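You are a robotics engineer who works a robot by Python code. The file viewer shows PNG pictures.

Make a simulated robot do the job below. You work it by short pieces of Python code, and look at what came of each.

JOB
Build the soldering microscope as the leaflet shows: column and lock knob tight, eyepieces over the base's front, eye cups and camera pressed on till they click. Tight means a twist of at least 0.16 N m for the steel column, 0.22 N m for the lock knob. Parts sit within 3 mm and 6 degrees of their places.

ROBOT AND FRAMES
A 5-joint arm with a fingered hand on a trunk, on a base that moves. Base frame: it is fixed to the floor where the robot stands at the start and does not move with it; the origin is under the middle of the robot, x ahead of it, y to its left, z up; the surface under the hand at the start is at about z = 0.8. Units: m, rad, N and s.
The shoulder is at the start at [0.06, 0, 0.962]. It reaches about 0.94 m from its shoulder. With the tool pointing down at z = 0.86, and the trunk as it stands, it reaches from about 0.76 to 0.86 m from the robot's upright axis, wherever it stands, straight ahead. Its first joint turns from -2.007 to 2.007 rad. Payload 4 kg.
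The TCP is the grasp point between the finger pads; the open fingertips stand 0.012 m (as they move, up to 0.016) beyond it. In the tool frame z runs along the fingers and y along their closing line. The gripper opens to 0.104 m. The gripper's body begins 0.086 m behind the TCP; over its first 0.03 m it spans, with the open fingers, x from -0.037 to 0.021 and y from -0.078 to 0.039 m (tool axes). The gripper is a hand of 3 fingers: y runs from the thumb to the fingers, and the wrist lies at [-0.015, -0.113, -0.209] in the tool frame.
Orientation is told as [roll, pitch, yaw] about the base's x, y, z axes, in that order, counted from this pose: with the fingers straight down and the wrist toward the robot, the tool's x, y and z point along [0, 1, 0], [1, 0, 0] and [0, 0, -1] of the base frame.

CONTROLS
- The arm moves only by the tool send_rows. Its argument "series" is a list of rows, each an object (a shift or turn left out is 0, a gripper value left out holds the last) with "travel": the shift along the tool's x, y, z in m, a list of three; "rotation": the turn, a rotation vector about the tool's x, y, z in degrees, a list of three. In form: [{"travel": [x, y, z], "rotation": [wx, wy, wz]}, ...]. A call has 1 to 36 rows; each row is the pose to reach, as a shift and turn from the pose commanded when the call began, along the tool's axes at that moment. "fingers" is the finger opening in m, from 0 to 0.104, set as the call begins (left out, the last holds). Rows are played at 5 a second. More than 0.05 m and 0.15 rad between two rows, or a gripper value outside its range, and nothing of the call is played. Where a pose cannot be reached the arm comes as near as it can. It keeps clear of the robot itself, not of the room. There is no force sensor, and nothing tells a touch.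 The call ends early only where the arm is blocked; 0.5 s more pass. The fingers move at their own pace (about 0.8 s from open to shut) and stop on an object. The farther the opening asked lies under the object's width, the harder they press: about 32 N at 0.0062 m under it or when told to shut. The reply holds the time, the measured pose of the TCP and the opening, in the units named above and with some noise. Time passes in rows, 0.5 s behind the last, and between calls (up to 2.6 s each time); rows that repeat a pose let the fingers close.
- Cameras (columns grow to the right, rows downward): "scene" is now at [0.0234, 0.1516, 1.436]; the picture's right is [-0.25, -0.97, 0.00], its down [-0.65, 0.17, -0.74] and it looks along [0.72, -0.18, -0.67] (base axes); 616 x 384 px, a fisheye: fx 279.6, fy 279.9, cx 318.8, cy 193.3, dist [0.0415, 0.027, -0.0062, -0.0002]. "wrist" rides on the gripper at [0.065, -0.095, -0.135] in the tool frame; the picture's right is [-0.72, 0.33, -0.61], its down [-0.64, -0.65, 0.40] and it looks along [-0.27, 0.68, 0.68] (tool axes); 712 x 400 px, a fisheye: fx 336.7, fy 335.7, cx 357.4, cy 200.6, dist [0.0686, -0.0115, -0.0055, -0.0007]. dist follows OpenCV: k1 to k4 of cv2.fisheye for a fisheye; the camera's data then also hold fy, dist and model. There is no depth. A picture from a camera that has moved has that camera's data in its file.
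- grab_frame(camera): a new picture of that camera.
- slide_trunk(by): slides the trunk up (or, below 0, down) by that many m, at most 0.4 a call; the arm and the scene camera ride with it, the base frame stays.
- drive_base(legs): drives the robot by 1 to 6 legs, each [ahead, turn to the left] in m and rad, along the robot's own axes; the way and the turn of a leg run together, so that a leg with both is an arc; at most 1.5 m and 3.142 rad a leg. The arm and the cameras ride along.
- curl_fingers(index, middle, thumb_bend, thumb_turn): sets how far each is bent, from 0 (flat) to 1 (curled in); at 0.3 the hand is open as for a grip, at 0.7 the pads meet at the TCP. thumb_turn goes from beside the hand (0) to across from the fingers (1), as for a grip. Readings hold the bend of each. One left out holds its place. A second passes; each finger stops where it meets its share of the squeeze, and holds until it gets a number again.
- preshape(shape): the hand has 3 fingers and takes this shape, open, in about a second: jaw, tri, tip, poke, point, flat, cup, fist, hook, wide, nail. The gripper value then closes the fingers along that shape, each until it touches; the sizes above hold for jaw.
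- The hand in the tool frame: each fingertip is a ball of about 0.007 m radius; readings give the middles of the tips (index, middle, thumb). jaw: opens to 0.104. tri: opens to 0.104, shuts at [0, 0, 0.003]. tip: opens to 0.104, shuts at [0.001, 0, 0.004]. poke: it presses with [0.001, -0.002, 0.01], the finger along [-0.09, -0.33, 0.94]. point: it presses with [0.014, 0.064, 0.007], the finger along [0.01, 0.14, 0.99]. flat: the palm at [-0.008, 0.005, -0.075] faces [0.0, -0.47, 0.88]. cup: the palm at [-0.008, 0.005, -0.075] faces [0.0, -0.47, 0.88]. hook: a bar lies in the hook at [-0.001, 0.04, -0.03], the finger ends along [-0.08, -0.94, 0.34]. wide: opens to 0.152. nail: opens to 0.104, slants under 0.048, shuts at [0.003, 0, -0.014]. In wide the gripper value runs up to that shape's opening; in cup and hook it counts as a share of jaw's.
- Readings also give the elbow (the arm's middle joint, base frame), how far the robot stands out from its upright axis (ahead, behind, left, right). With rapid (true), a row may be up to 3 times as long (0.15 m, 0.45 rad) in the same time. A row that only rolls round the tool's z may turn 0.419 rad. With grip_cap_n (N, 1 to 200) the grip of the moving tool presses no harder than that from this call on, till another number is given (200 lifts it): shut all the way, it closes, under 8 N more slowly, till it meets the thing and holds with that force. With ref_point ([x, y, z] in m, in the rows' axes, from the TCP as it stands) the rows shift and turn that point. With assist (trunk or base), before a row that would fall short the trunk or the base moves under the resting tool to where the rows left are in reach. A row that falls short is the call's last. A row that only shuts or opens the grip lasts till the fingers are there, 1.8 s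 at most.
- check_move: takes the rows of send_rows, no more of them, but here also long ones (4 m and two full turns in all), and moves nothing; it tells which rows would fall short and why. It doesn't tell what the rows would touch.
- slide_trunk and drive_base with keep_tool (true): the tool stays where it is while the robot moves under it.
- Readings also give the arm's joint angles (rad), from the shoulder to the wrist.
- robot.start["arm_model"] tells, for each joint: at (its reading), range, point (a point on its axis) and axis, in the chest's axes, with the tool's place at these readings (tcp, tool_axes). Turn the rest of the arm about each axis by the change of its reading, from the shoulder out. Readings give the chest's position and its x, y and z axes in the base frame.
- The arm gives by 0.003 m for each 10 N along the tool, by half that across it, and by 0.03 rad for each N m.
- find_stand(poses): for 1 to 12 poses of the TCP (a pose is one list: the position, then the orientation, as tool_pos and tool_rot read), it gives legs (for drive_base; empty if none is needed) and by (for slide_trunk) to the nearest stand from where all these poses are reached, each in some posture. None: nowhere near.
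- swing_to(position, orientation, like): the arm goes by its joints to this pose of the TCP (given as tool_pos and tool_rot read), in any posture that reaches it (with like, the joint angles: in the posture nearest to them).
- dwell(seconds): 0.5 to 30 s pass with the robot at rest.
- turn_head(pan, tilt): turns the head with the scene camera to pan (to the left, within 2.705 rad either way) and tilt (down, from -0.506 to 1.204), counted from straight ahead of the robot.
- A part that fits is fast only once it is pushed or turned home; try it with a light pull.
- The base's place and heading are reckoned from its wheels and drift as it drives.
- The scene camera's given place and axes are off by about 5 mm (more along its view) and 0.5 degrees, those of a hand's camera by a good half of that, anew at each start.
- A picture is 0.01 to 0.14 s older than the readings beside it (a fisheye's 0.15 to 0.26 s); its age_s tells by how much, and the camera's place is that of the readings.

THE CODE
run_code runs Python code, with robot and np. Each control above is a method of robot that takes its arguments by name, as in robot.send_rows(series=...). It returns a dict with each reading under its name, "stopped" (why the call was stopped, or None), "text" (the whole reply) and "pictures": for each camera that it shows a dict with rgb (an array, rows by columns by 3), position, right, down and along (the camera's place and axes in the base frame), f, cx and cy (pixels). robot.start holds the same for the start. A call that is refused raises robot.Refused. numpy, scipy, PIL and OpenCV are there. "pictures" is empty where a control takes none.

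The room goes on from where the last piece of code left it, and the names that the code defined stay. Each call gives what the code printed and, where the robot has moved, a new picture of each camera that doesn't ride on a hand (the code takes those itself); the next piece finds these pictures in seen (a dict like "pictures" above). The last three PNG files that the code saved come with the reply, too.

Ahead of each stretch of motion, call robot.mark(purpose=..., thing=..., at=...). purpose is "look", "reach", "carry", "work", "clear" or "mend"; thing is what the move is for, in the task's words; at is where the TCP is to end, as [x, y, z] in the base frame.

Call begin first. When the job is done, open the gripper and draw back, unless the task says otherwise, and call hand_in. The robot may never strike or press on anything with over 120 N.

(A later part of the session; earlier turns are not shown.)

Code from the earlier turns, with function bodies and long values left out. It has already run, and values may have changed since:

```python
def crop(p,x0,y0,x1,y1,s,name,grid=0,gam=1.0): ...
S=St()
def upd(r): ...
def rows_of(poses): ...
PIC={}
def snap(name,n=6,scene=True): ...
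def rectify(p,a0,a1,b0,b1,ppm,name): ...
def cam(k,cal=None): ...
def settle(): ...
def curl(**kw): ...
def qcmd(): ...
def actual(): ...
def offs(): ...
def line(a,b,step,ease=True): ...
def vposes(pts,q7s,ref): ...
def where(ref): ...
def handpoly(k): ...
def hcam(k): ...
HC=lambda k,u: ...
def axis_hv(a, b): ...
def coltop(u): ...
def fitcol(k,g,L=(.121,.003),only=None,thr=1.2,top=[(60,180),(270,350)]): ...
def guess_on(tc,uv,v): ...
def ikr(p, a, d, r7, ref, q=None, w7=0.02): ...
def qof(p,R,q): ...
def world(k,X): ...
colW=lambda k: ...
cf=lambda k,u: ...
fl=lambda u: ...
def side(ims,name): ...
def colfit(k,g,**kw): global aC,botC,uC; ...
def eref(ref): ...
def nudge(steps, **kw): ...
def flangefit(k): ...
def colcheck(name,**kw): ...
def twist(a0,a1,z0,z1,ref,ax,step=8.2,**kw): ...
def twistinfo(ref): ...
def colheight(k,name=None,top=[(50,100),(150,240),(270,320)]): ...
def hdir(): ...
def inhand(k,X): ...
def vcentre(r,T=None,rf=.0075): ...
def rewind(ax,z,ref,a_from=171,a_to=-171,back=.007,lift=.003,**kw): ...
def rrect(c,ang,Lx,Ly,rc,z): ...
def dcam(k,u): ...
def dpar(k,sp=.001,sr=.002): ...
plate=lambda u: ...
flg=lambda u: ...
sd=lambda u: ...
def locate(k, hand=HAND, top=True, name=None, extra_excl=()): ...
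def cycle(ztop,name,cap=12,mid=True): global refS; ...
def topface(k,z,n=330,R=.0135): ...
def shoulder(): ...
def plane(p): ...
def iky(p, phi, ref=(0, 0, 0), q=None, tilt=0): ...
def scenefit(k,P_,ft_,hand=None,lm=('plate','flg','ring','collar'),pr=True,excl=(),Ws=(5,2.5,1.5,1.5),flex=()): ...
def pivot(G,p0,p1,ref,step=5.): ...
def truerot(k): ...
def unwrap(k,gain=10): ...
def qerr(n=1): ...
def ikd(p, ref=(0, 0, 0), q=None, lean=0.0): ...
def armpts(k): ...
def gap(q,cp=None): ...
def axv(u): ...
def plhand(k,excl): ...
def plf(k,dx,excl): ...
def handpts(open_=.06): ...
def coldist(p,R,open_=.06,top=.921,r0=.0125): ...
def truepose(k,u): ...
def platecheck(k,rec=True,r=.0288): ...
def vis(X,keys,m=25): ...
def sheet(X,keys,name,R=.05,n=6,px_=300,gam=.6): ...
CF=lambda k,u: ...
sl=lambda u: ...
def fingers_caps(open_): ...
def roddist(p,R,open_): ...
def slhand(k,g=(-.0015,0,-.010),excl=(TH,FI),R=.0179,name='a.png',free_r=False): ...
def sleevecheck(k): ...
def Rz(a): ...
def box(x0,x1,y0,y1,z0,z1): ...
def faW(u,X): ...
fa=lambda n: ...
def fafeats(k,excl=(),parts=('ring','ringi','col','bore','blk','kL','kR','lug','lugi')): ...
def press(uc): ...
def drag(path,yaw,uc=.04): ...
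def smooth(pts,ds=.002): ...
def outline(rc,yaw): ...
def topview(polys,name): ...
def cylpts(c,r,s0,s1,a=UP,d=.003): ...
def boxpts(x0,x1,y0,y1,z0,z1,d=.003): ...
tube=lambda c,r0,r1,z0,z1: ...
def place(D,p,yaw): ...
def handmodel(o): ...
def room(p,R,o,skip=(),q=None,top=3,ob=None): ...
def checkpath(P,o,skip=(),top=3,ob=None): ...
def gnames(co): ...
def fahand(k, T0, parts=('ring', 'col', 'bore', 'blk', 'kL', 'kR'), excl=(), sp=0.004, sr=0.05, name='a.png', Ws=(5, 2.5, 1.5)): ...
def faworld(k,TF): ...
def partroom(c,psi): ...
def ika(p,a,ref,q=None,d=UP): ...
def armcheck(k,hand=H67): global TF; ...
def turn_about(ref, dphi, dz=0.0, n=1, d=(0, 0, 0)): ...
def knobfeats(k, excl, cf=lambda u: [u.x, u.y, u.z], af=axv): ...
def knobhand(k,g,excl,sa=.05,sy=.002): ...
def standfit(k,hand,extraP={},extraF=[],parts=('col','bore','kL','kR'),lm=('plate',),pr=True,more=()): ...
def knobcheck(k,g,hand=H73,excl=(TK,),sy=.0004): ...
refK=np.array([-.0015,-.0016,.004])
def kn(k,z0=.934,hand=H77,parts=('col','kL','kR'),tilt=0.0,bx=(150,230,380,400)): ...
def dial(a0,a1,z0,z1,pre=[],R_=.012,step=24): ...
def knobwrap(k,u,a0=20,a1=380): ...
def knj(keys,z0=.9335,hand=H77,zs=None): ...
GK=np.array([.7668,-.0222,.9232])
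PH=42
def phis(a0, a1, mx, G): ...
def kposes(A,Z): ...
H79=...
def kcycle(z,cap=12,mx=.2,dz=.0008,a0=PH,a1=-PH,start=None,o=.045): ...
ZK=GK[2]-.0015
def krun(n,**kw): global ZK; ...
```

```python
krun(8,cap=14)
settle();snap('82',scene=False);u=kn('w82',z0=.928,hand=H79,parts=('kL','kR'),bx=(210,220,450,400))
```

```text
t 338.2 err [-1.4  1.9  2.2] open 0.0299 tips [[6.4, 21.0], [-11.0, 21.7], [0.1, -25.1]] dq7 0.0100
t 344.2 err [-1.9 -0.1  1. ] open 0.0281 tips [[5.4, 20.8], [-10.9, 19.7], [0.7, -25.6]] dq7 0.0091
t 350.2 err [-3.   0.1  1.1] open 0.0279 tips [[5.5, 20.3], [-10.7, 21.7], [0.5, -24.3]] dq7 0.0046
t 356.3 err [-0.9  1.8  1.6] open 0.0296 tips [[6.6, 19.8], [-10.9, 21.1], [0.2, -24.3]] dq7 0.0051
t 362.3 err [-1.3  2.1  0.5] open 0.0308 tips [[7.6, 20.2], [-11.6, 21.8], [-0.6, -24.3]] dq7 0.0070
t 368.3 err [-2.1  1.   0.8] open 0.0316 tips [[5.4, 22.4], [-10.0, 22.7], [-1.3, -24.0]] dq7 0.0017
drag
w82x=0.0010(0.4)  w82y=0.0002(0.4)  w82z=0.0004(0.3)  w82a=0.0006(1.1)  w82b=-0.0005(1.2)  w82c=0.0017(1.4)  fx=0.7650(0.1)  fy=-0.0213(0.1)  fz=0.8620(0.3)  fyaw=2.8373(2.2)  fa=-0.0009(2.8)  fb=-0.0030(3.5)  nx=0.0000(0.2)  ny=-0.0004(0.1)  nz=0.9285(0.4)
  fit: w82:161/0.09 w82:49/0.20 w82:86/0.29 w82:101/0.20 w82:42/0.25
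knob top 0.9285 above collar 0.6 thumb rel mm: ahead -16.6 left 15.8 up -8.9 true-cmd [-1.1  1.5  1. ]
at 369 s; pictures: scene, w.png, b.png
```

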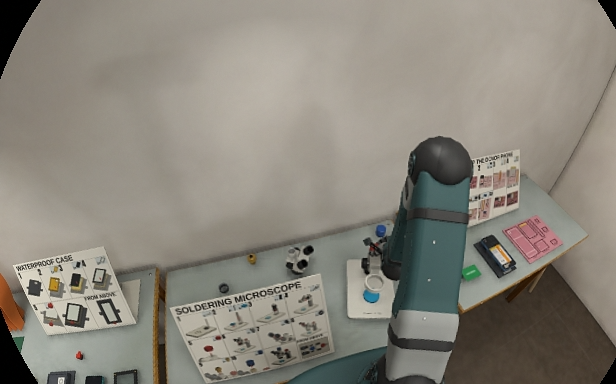

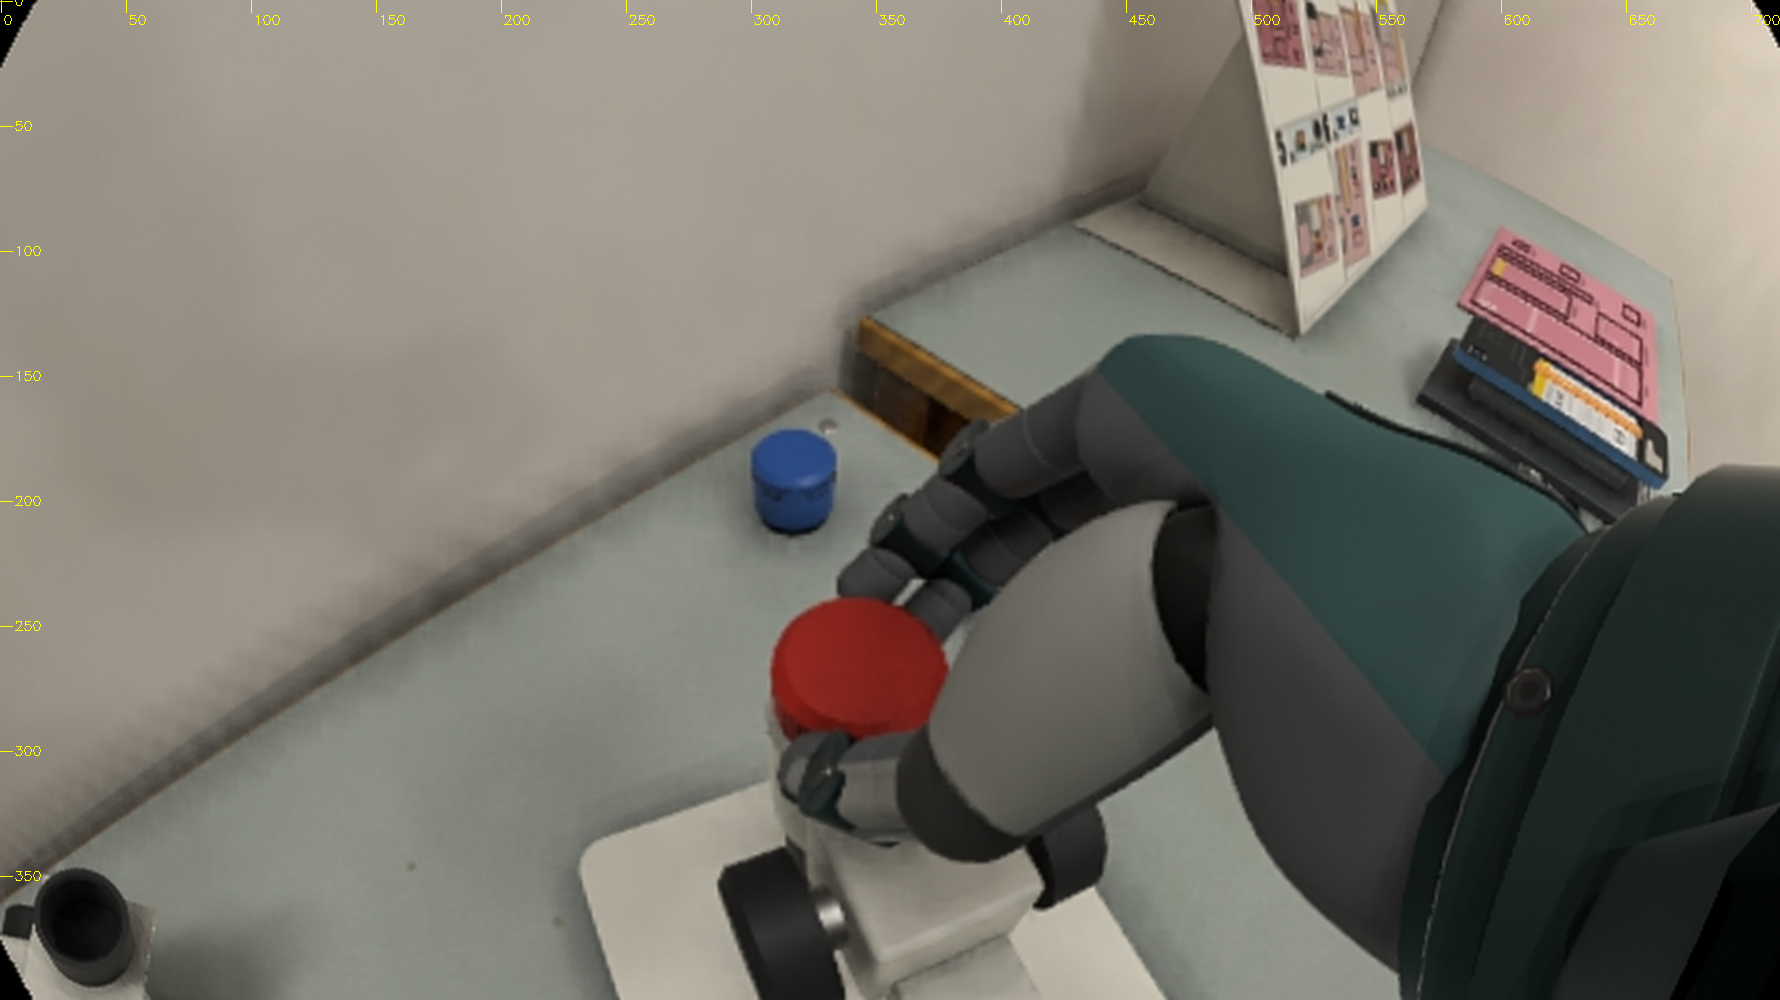

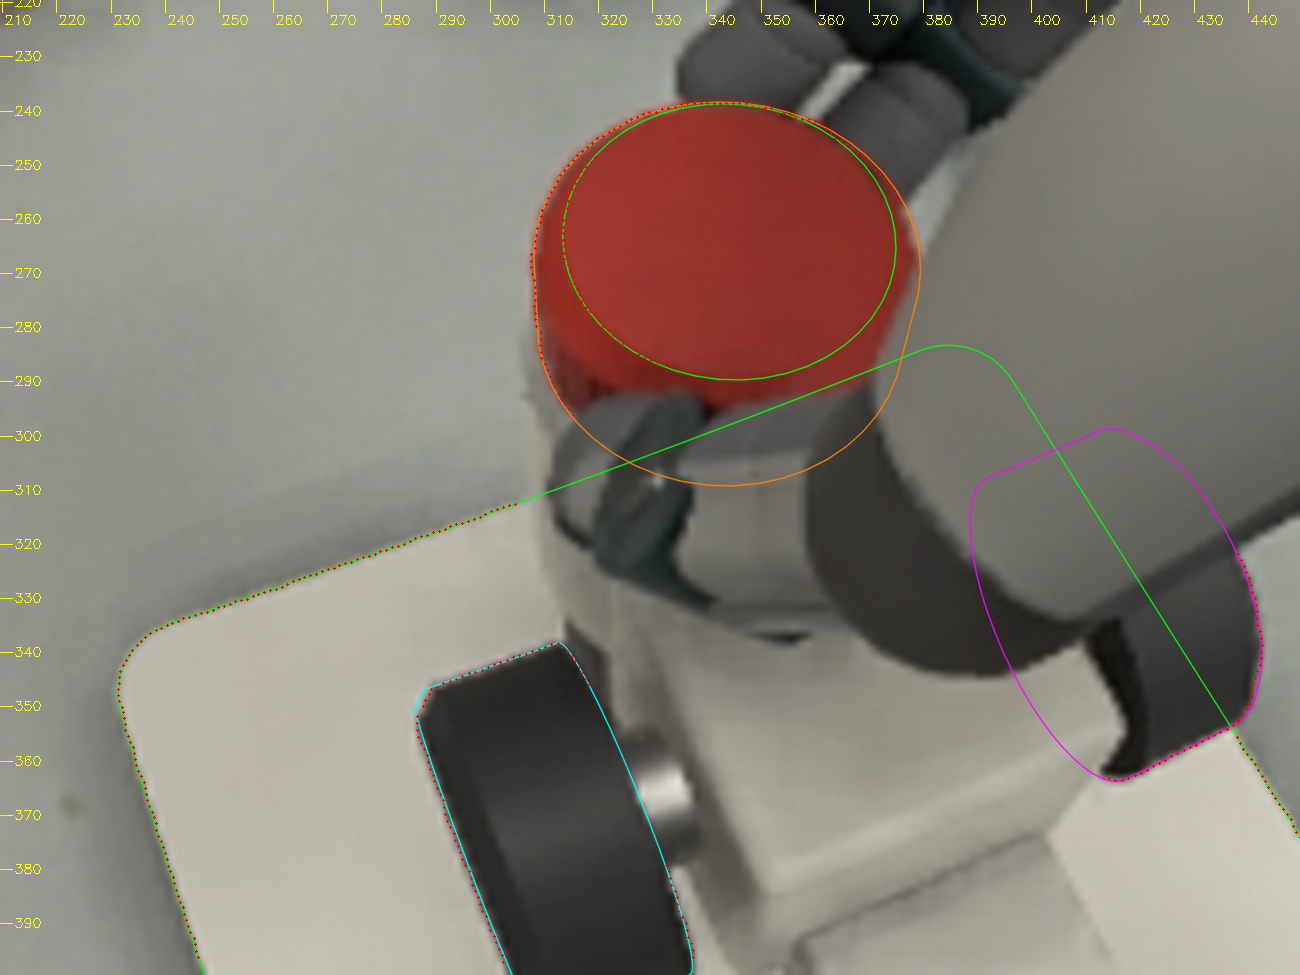

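```python
ZK=.9182
ok=kcycle(ZK,cap=200,mx=.11,dz=.0004,a0=30,a1=-30);twistinfo(refK)
settle();snap('83',scene=False);u=kn('w83',z0=.928,hand=H79,parts=('kL','kR'),bx=(190,220,430,400))
```

```text
t 375.1 err [-1.1  1.7  1.1] open 0.0233 tips [[7.3, 20.2], [-13.4, 21.2], [-2.3, -23.3]] dq7 -0.0114
ref [ 0.7657 -0.0205  0.9189] err mm [-1.1  1.7  1.1] rot err mrad [-6.9  6.1 12.9] dq7 -0.0114
t 375.1 bend [0.6, 0.6, 0.58, 1.0] open 0.0233 tips [[0.0073, 0.0202, 0.0044], [-0.0134, 0.0212, 0.0026], [-0.0023, -0.0233, 0.0024]] h [ 0.0135  0.0154 -0.0201] v [ 0.0157  0.0148 -0.0121]
w83x=0.0009(0.4)  w83y=0.0011(0.4)  w83z=-0.0000(0.3)  w83a=0.0001(1.2)  w83b=0.0006(1.1)  w83c=0.0017(1.3)  fx=0.7649(0.1)  fy=-0.0214(0.1)  fz=0.8619(0.3)  fyaw=2.8332(2.0)  fa=-0.0029(3.6)  fb=-0.0004(3.6)  nx=-0.0002(0.2)  ny=-0.0005(0.2)  nz=0.9291(0.4)
  fit: w83:181/0.16 w83:52/0.18 w83:91/0.35 w83:91/0.27 w83:36/0.30
knob top 0.9291 above collar 1.3 thumb rel mm: ahead -17.6 left 13.2 up -10.2 true-cmd [0.  2.7 0.2]
at 376 s; pictures: scene, w.png, b.png
```

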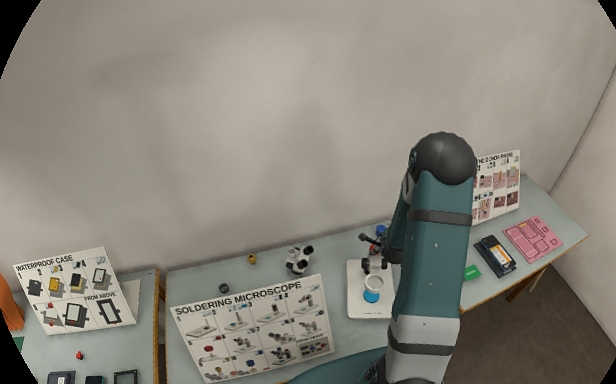

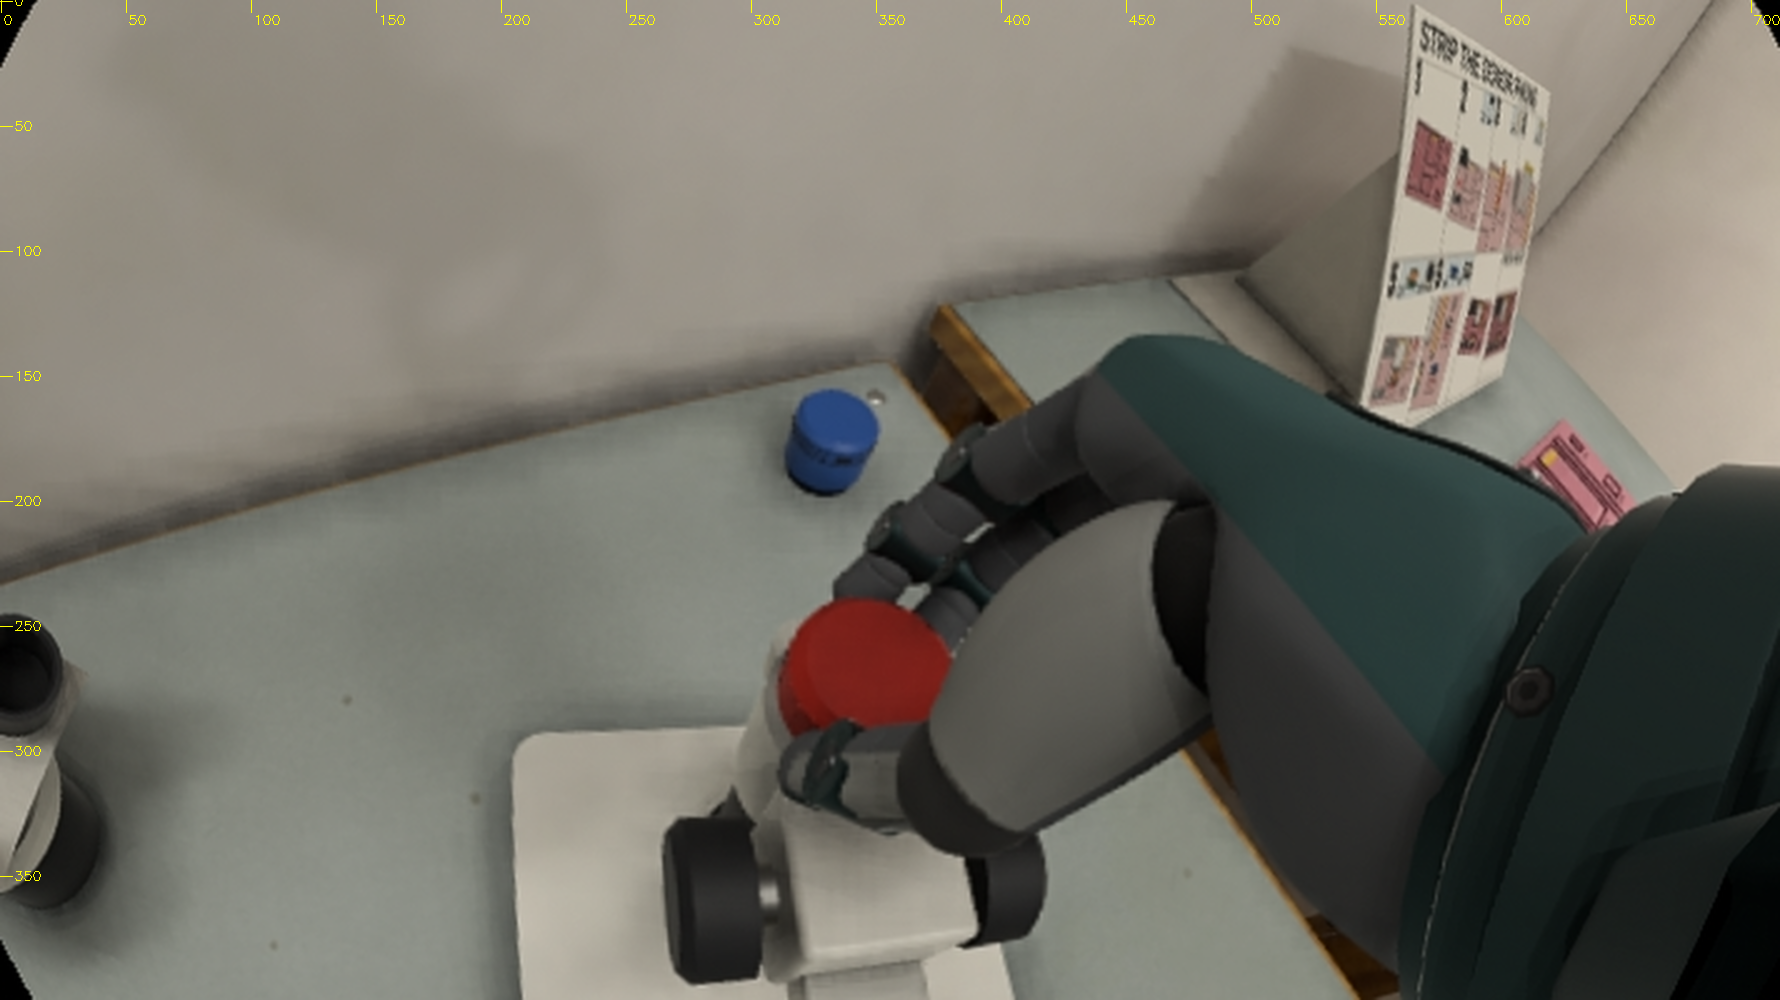

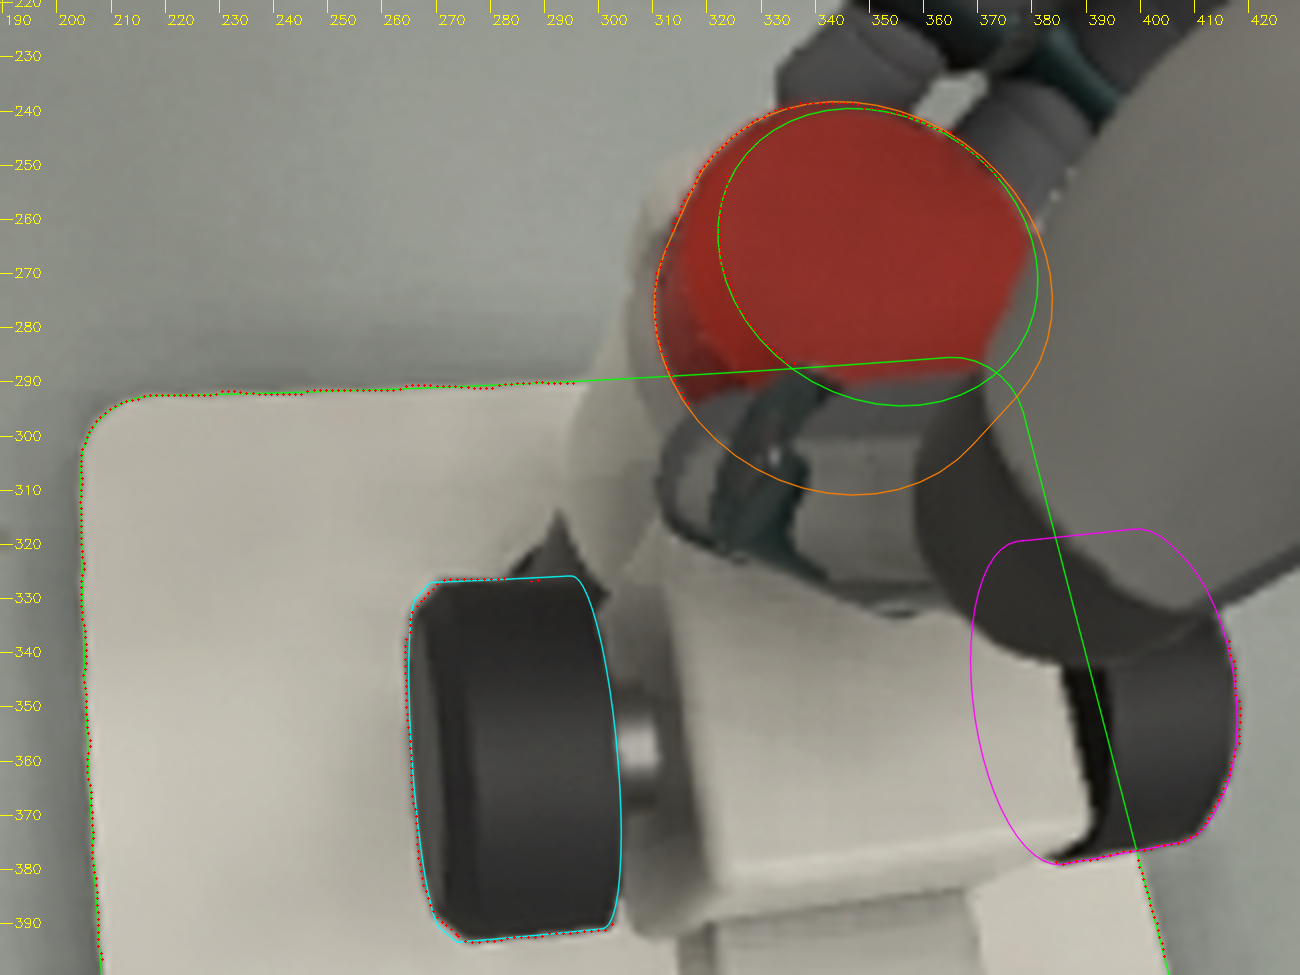

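```python
ok=kcycle(ZK,cap=200,mx=.11,dz=.0004,a0=28,a1=-30,start=-30);twistinfo(refK)
settle();twistinfo(refK);snap('84',scene=False);u=kn('w84',z0=.928,hand=H79,parts=('kL','kR'),bx=(190,220,430,400))
side([crop(cam(k),300,230,390,310,10,None,0,.6) for k in('w83','w84')],'c.png')
```

```text
t 382.2 err [ 7.8 -1.7  2.3] open 0.0122 tips [[1.9, 10.6], [-11.4, 14.3], [10.7, 9.6]] dq7 0.0069
ref [ 0.7747 -0.024   0.9201] err mm [ 7.9 -1.8  2.3] rot err mrad [-0.2 -8.8  1.2] dq7 0.0069
t 382.2 bend [0.68, 0.65, 0.73, 0.98] open 0.0122 tips [[0.0019, 0.0106, 0.0038], [-0.0114, 0.0143, 0.0024], [0.0107, 0.0096, -0.008]] h [0.0062 0.01   0.0125] v [ 0.0094  0.0105 -0.0006]
ref [ 0.7748 -0.024   0.9202] err mm [ 8.  -1.8  2.4] rot err mrad [-0.7 -9.2  1.7] dq7 0.0048
t 382.8 bend [0.68, 0.65, 0.73, 0.98] open 0.0118 tips [[0.0019, 0.0106, 0.0038], [-0.0114, 0.0143, 0.0024], [0.0098, 0.0108, -0.0078]] h [0.0062 0.01   0.0133] v [0.0094 0.0105 0.0003]
w84x=0.0016(0.4)  w84y=0.0005(0.4)  w84z=-0.0003(0.4)  w84a=0.0026(1.3)  w84b=0.0011(1.3)  w84c=0.0050(1.5)  fx=0.7649(0.1)  fy=-0.0213(0.1)  fz=0.8620(0.4)  fyaw=2.8248(2.5)  fa=-0.0030(3.7)  fb=0.0005(3.6)  nx=-0.0003(0.2)  ny=-0.0003(0.2)  nz=0.9293(0.7)
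  fit: w84:157/0.19 w84:63/0.24 w84:54/0.39 w84:38/0.22 w84:0/0.00
knob top 0.9293 above collar 1.3 thumb rel mm: ahead 25.2 left 1.8 up 5.6 true-cmd [ 9.8 -0.6  1.9]
at 383 s; pictures: scene, w.png, b.png, c.png
```

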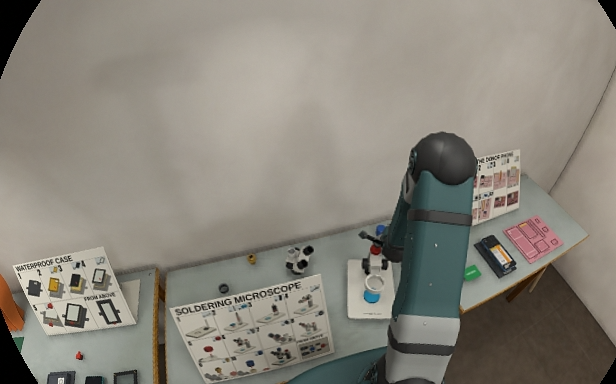

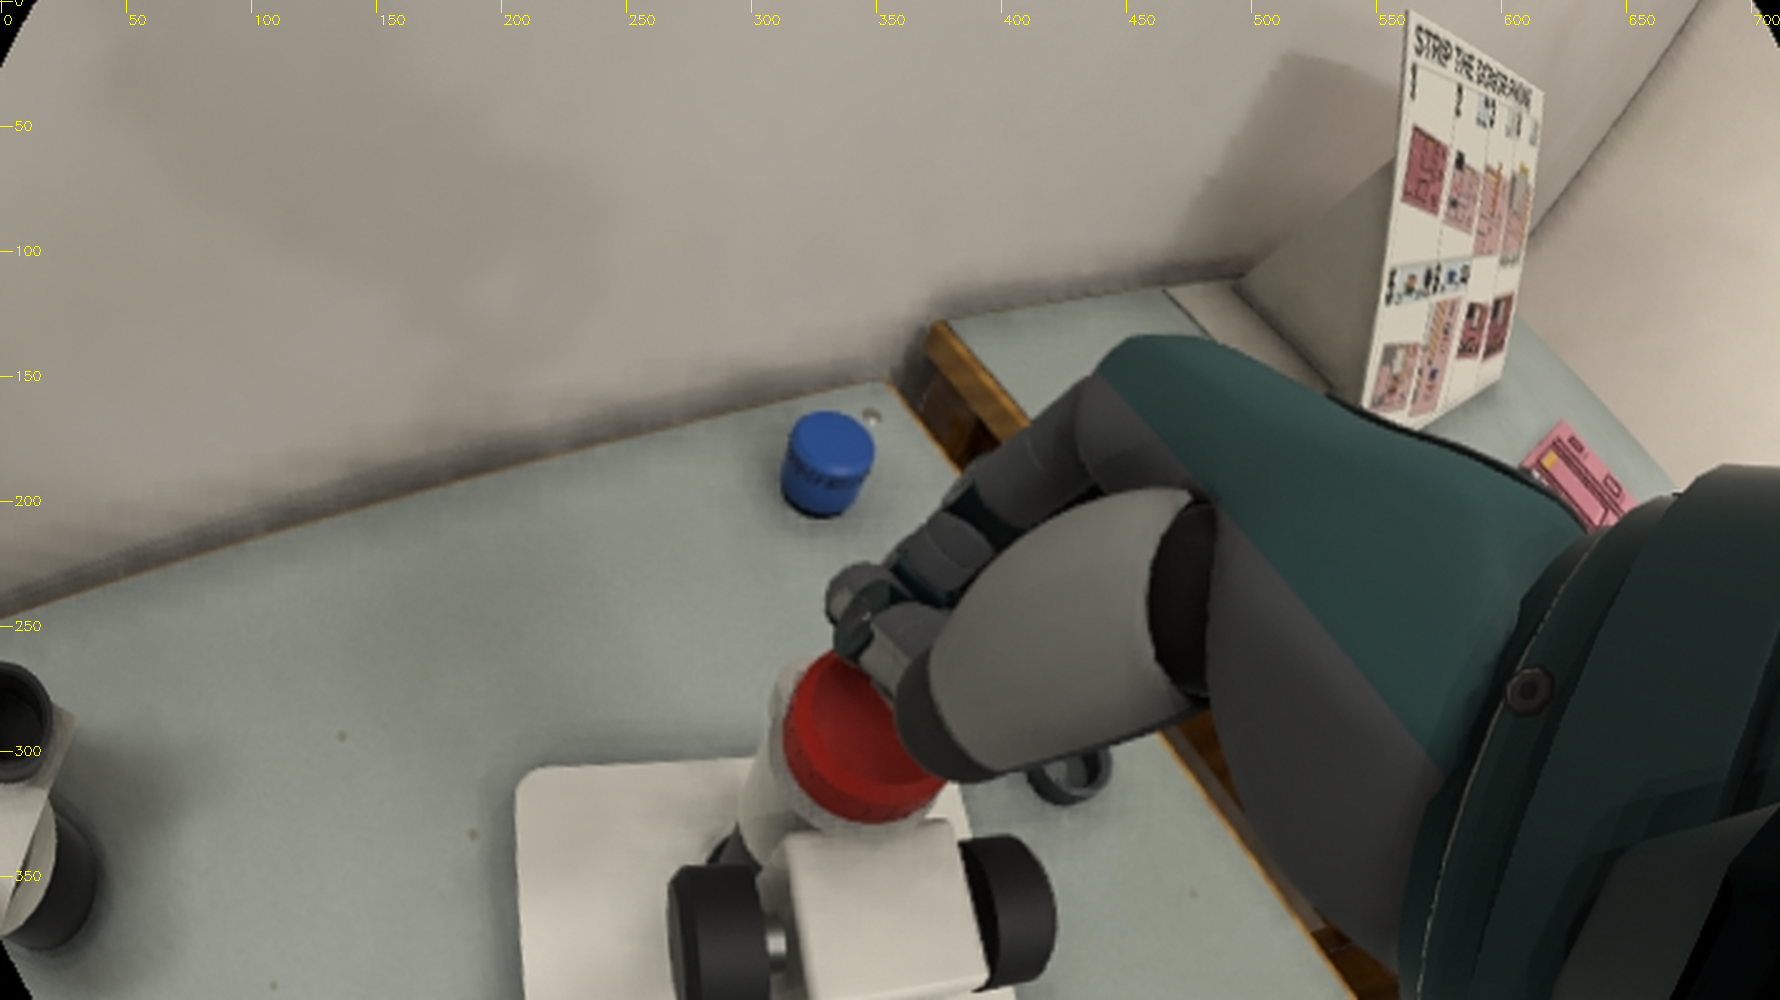

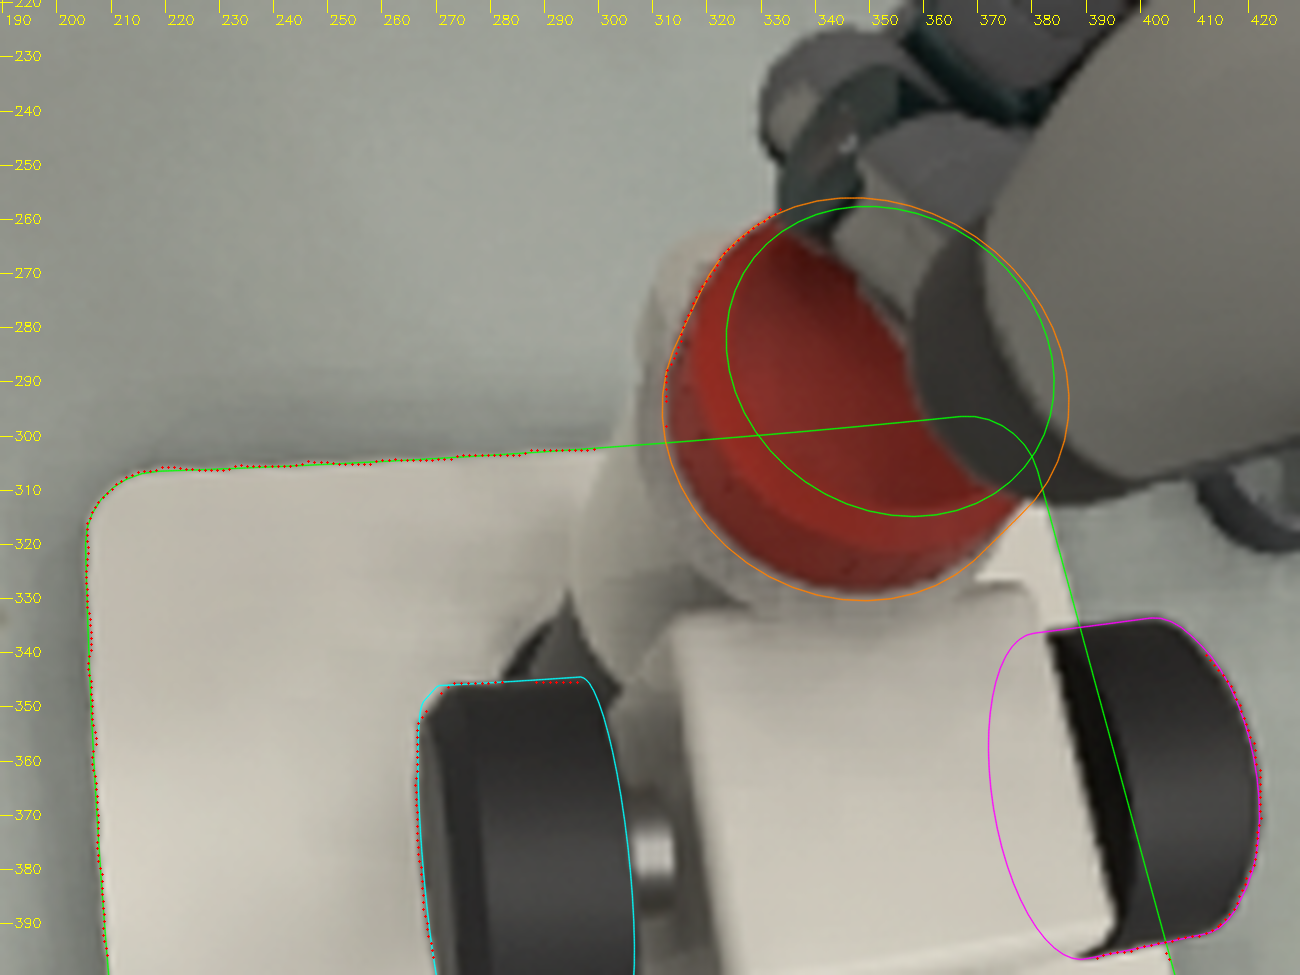

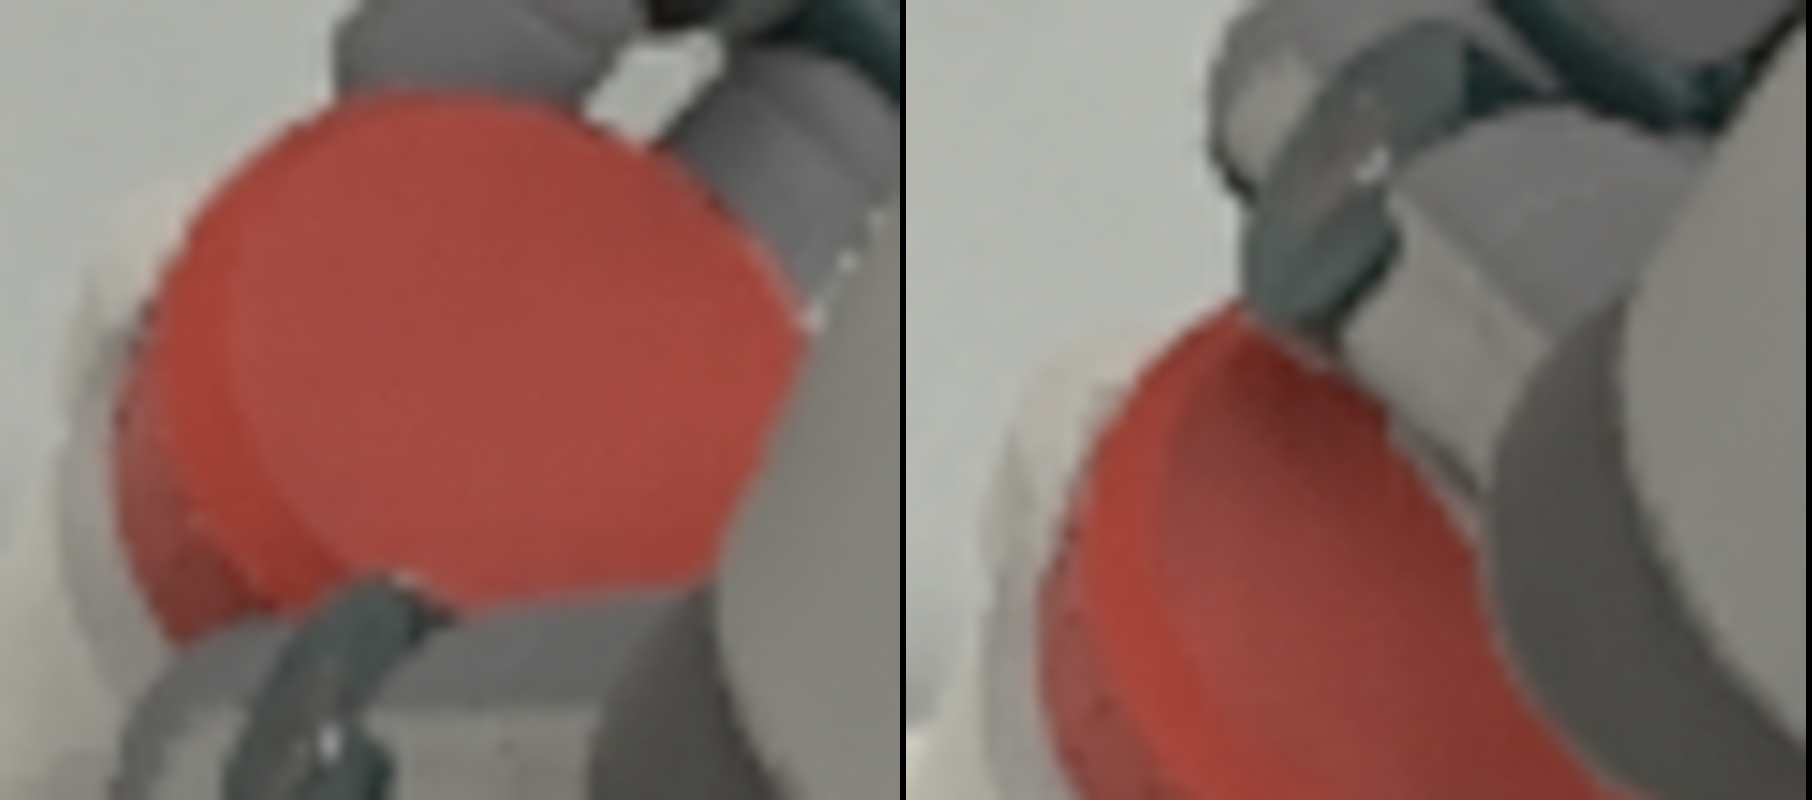

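```python
robot.mark(purpose='clear',thing='lock knob',at=S.Cp.tolist())
r=curl(index=.5,middle=.5);twistinfo(refK);snap('85',scene=True)
```

```text
t 384.3 None bend [0.51, 0.49, 0.82, 1.0] open 0.0061 tips [[-0.0003, 0.032, 0.0011], [-0.013, 0.0359, 0.0034], [0.0052, 0.0169, -0.0122]] h [0.0249 0.0266 0.0208] v [0.0201 0.0243 0.0004]
ref [ 0.7645 -0.0216  0.9186] err mm [-2.3  0.6  0.8] rot err mrad [ 4.2  1.9 -1.1] dq7 0.0079
t 384.3 bend [0.51, 0.49, 0.82, 1.0] open 0.0061 tips [[-0.0003, 0.032, 0.0011], [-0.013, 0.0359, 0.0034], [0.0052, 0.0169, -0.0122]] h [0.0249 0.0266 0.0208] v [0.0201 0.0243 0.0004]
at 384 s; pictures: scene, w.png
```

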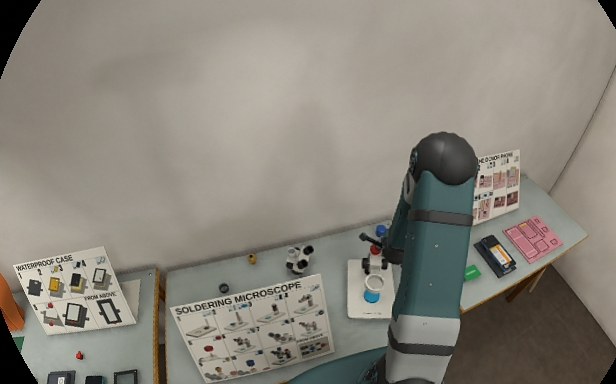

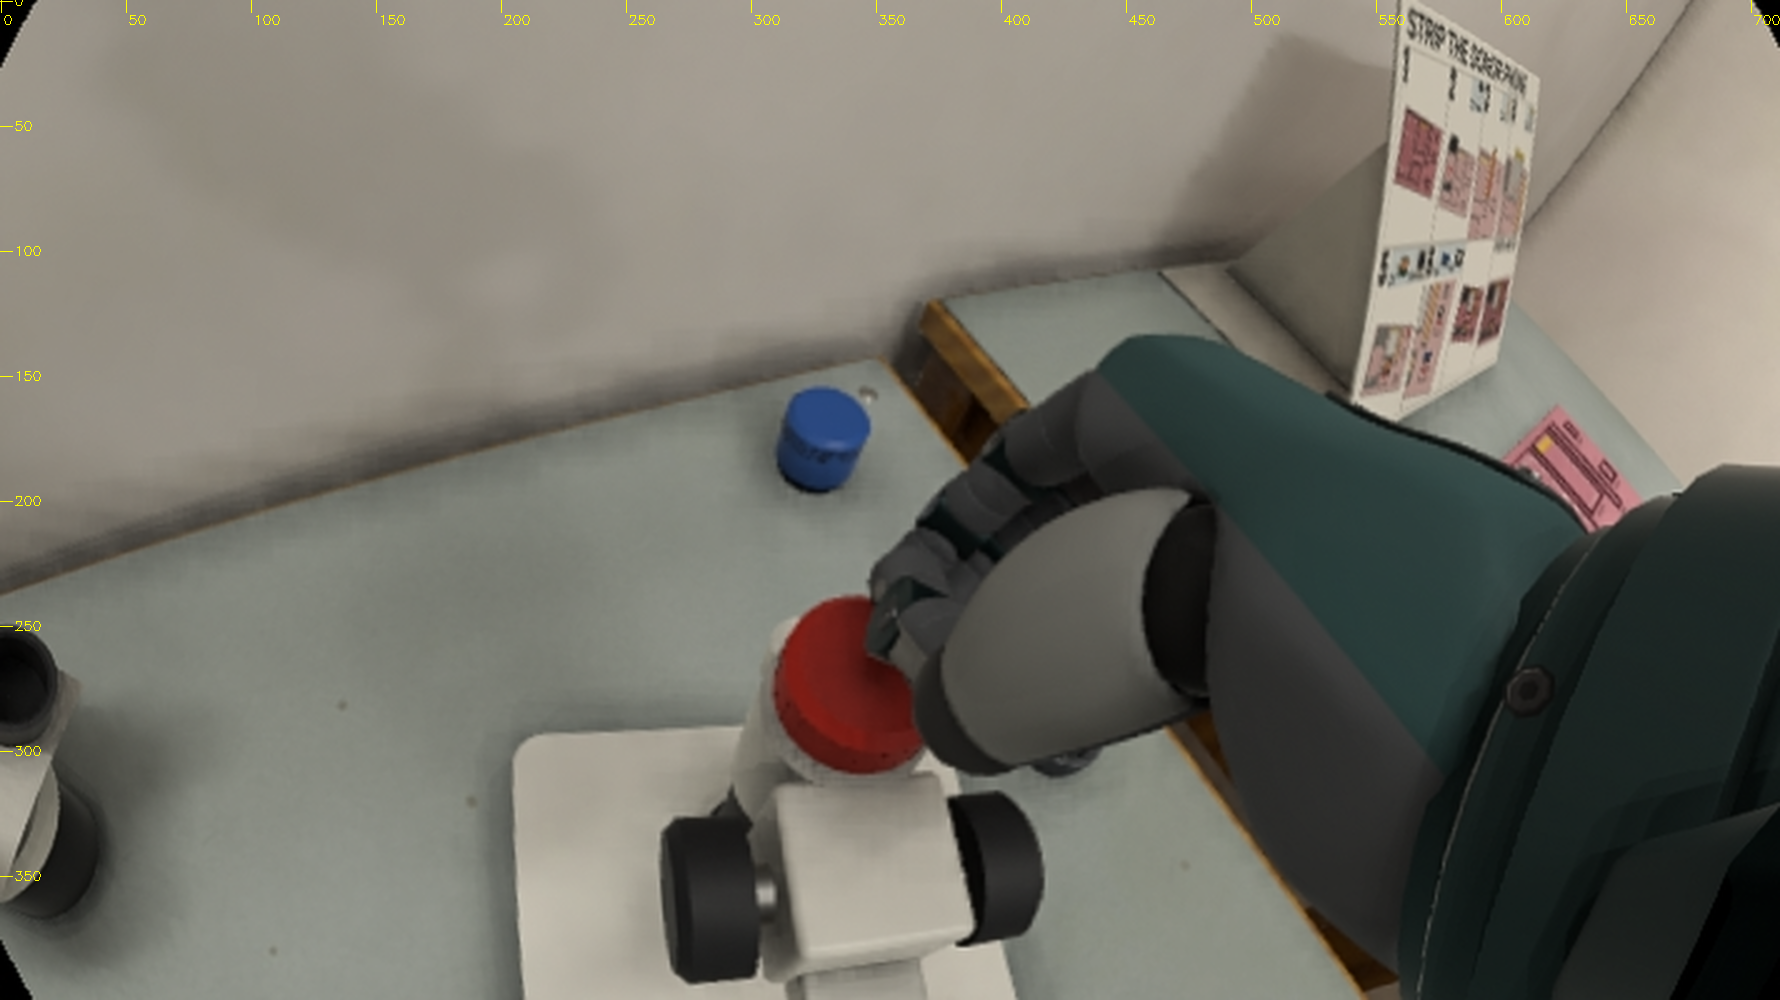

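```python
HX=np.array([.843,.228,.83]);keys=[k for k in PIC if k[0]=='w']
V=vis(HX,keys,40);print([(k,d) for k,uv,d in V])
sel=[k for k,uv,d in V if d<.36];print(len(sel))
sheet(HX,sel[:20],'a.png',R=.085,n=5,px_=370,gam=.7);sheet(HX,sel[20:40],'b.png',R=.085,n=5,px_=370,gam=.7)
rectify(cam('w3b'),0,1,0,1,4000,'c.png')
```

```text
[('w1', np.float64(0.55)), ('w2', np.float64(0.52)), ('w3', np.float64(0.615)), ('w3b', np.float64(0.616)), ('w6', np.float64(0.47)), ('w7', np.float64(0.47)), ('w8', np.float64(0.405)), ('w9', np.float64(0.344)), ('w10', np.float64(0.344)), ('w11', np.float64(0.386)), ('w12', np.float64(0.488)), ('w13', np.float64(0.417)), ('w14', np.float64(0.417)), ('w15', np.float64(0.413)), ('w16', np.float64(0.411)), ('w17', np.float64(0.411)), ('w22', np.float64(0.41)), ('w25', np.float64(0.391)), ('w27', np.float64(0.332)), ('w65', np.float64(0.127)), ('w66', np.float64(0.159)), ('w67', np.float64(0.351)), ('w68', np.float64(0.34))]
7
Traceback (most recent call last):
  File "code165", line 4, in <module>
    sheet(HX,sel[:20],'a.png',R=.085,n=5,px_=370,gam=.7);sheet(HX,sel[20:40],'b.png',R=.085,n=5,px_=370,gam=.7)
                                                         ~~~~~^^^^^^^^^^^^^^^^^^^^^^^^^^^^^^^^^^^^^^^^^^^^^^^^^
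  File "code99", line 14, in sheet
    Image.fromarray(np.vstack([np.hstack(ims[i:i+n]) for i in range(0,len(ims),n)])).save(name)
                    ~~~~~~~~~^^^^^^^^^^^^^^^^^^^^^^^^^^^^^^^^^^^^^^^^^^^^^^^^^^^^^^
ValueError: need at least one array to concatenate
at 384 s; pictures: a.png
```

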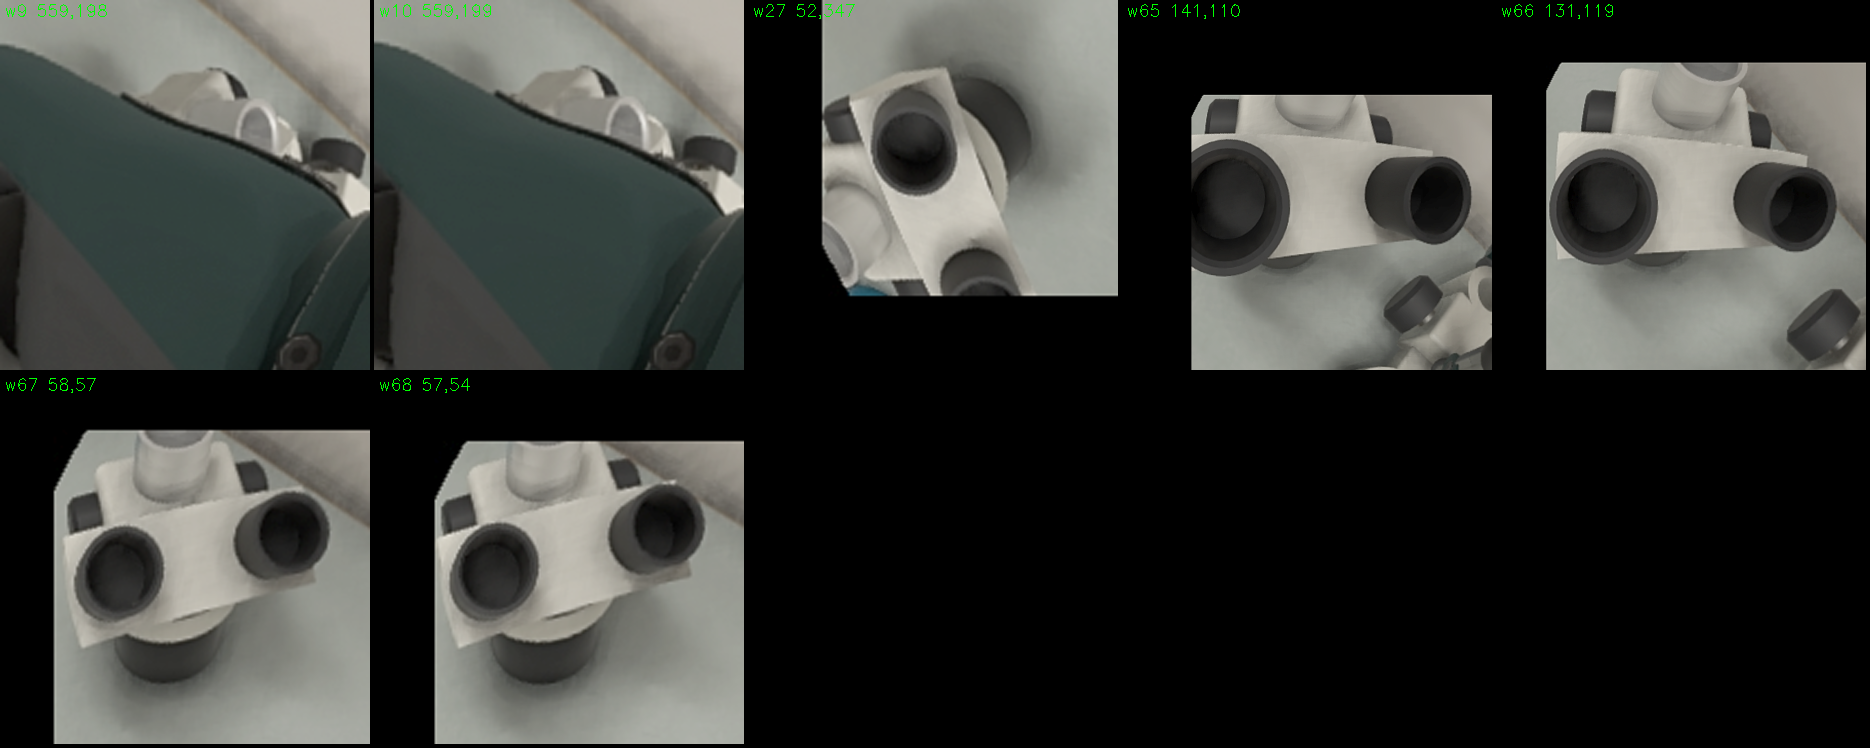

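```python
V=vis(HX,[k for k in PIC if k[0]=='w'],5);print([(k,uv.tolist(),float(d)) for k,uv,d in V])
sheet(HX,['w1','w2','w3b','w6','w8','w12','w13','w22','w25','w27'],'a.png',R=.085,n=5,px_=370,gam=.7)
ks=[k for k in PIC if k[0]=='s'];print(ks)
rectify(cam('w3b'),0,1,0,1,4200,'c.png')
```

```text
[('w1', [95, 42], 0.55), ('w2', [221, 157], 0.52), ('w3', [268, 317], 0.615), ('w3b', [269, 317], 0.616), ('w5', [64, 384], 0.683), ('w6', [440, 194], 0.47), ('w7', [440, 194], 0.47), ('w8', [505, 194], 0.405), ('w9', [559, 198], 0.344), ('w10', [559, 199], 0.344), ('w11', [519, 192], 0.386), ('w12', [457, 332], 0.488), ('w13', [509, 353], 0.417), ('w14', [511, 353], 0.417), ('w15', [519, 353], 0.413), ('w16', [522, 354], 0.411), ('w17', [530, 335], 0.411), ('w19', [489, 393], 0.407), ('w20', [488, 394], 0.407), ('w22', [529, 337], 0.41), ('w23', [487, 393], 0.407), ('w24', [489, 392], 0.406), ('w25', [549, 86], 0.391), ('w27', [52, 347], 0.332), ('w28', [491, 389], 0.406), ('w31', [12, 59], 0.298), ('w35', [12, 58], 0.297), ('w56', [22, 140], 0.368), ('w57', [13, 111], 0.332), ('w65', [141, 110], 0.127), ('w66', [131, 119], 0.159), ('w67', [58, 57], 0.351), ('w68', [57, 54], 0.34), ('w69', [73, 17], 0.32), ('w73', [11, 110], 0.327), ('w74', [7, 103], 0.322), ('w75', [6, 96], 0.314)]
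['s0', 's1', 's2', 's3', 's3b', 's4', 's5', 's6', 's7', 's8', 's9', 's10', 's11', 's12', 's13', 's14', 's15', 's16', 's17', 's18', 's19', 's20', 's21', 's22', 's23', 's24', 's25', 's26', 's27', 's28', 's29', 's30', 's31', 's32', 's33', 's34', 's35', 's36', 's37', 's40', 's41', 's42', 's44', 's46', 's47', 's50', 's54', 's56', 's58', 's59', 's62', 's63', 's65', 's66', 's67', 's71', 's73', 's76', 's85']
at 384 s; pictures: a.png, c.png
```

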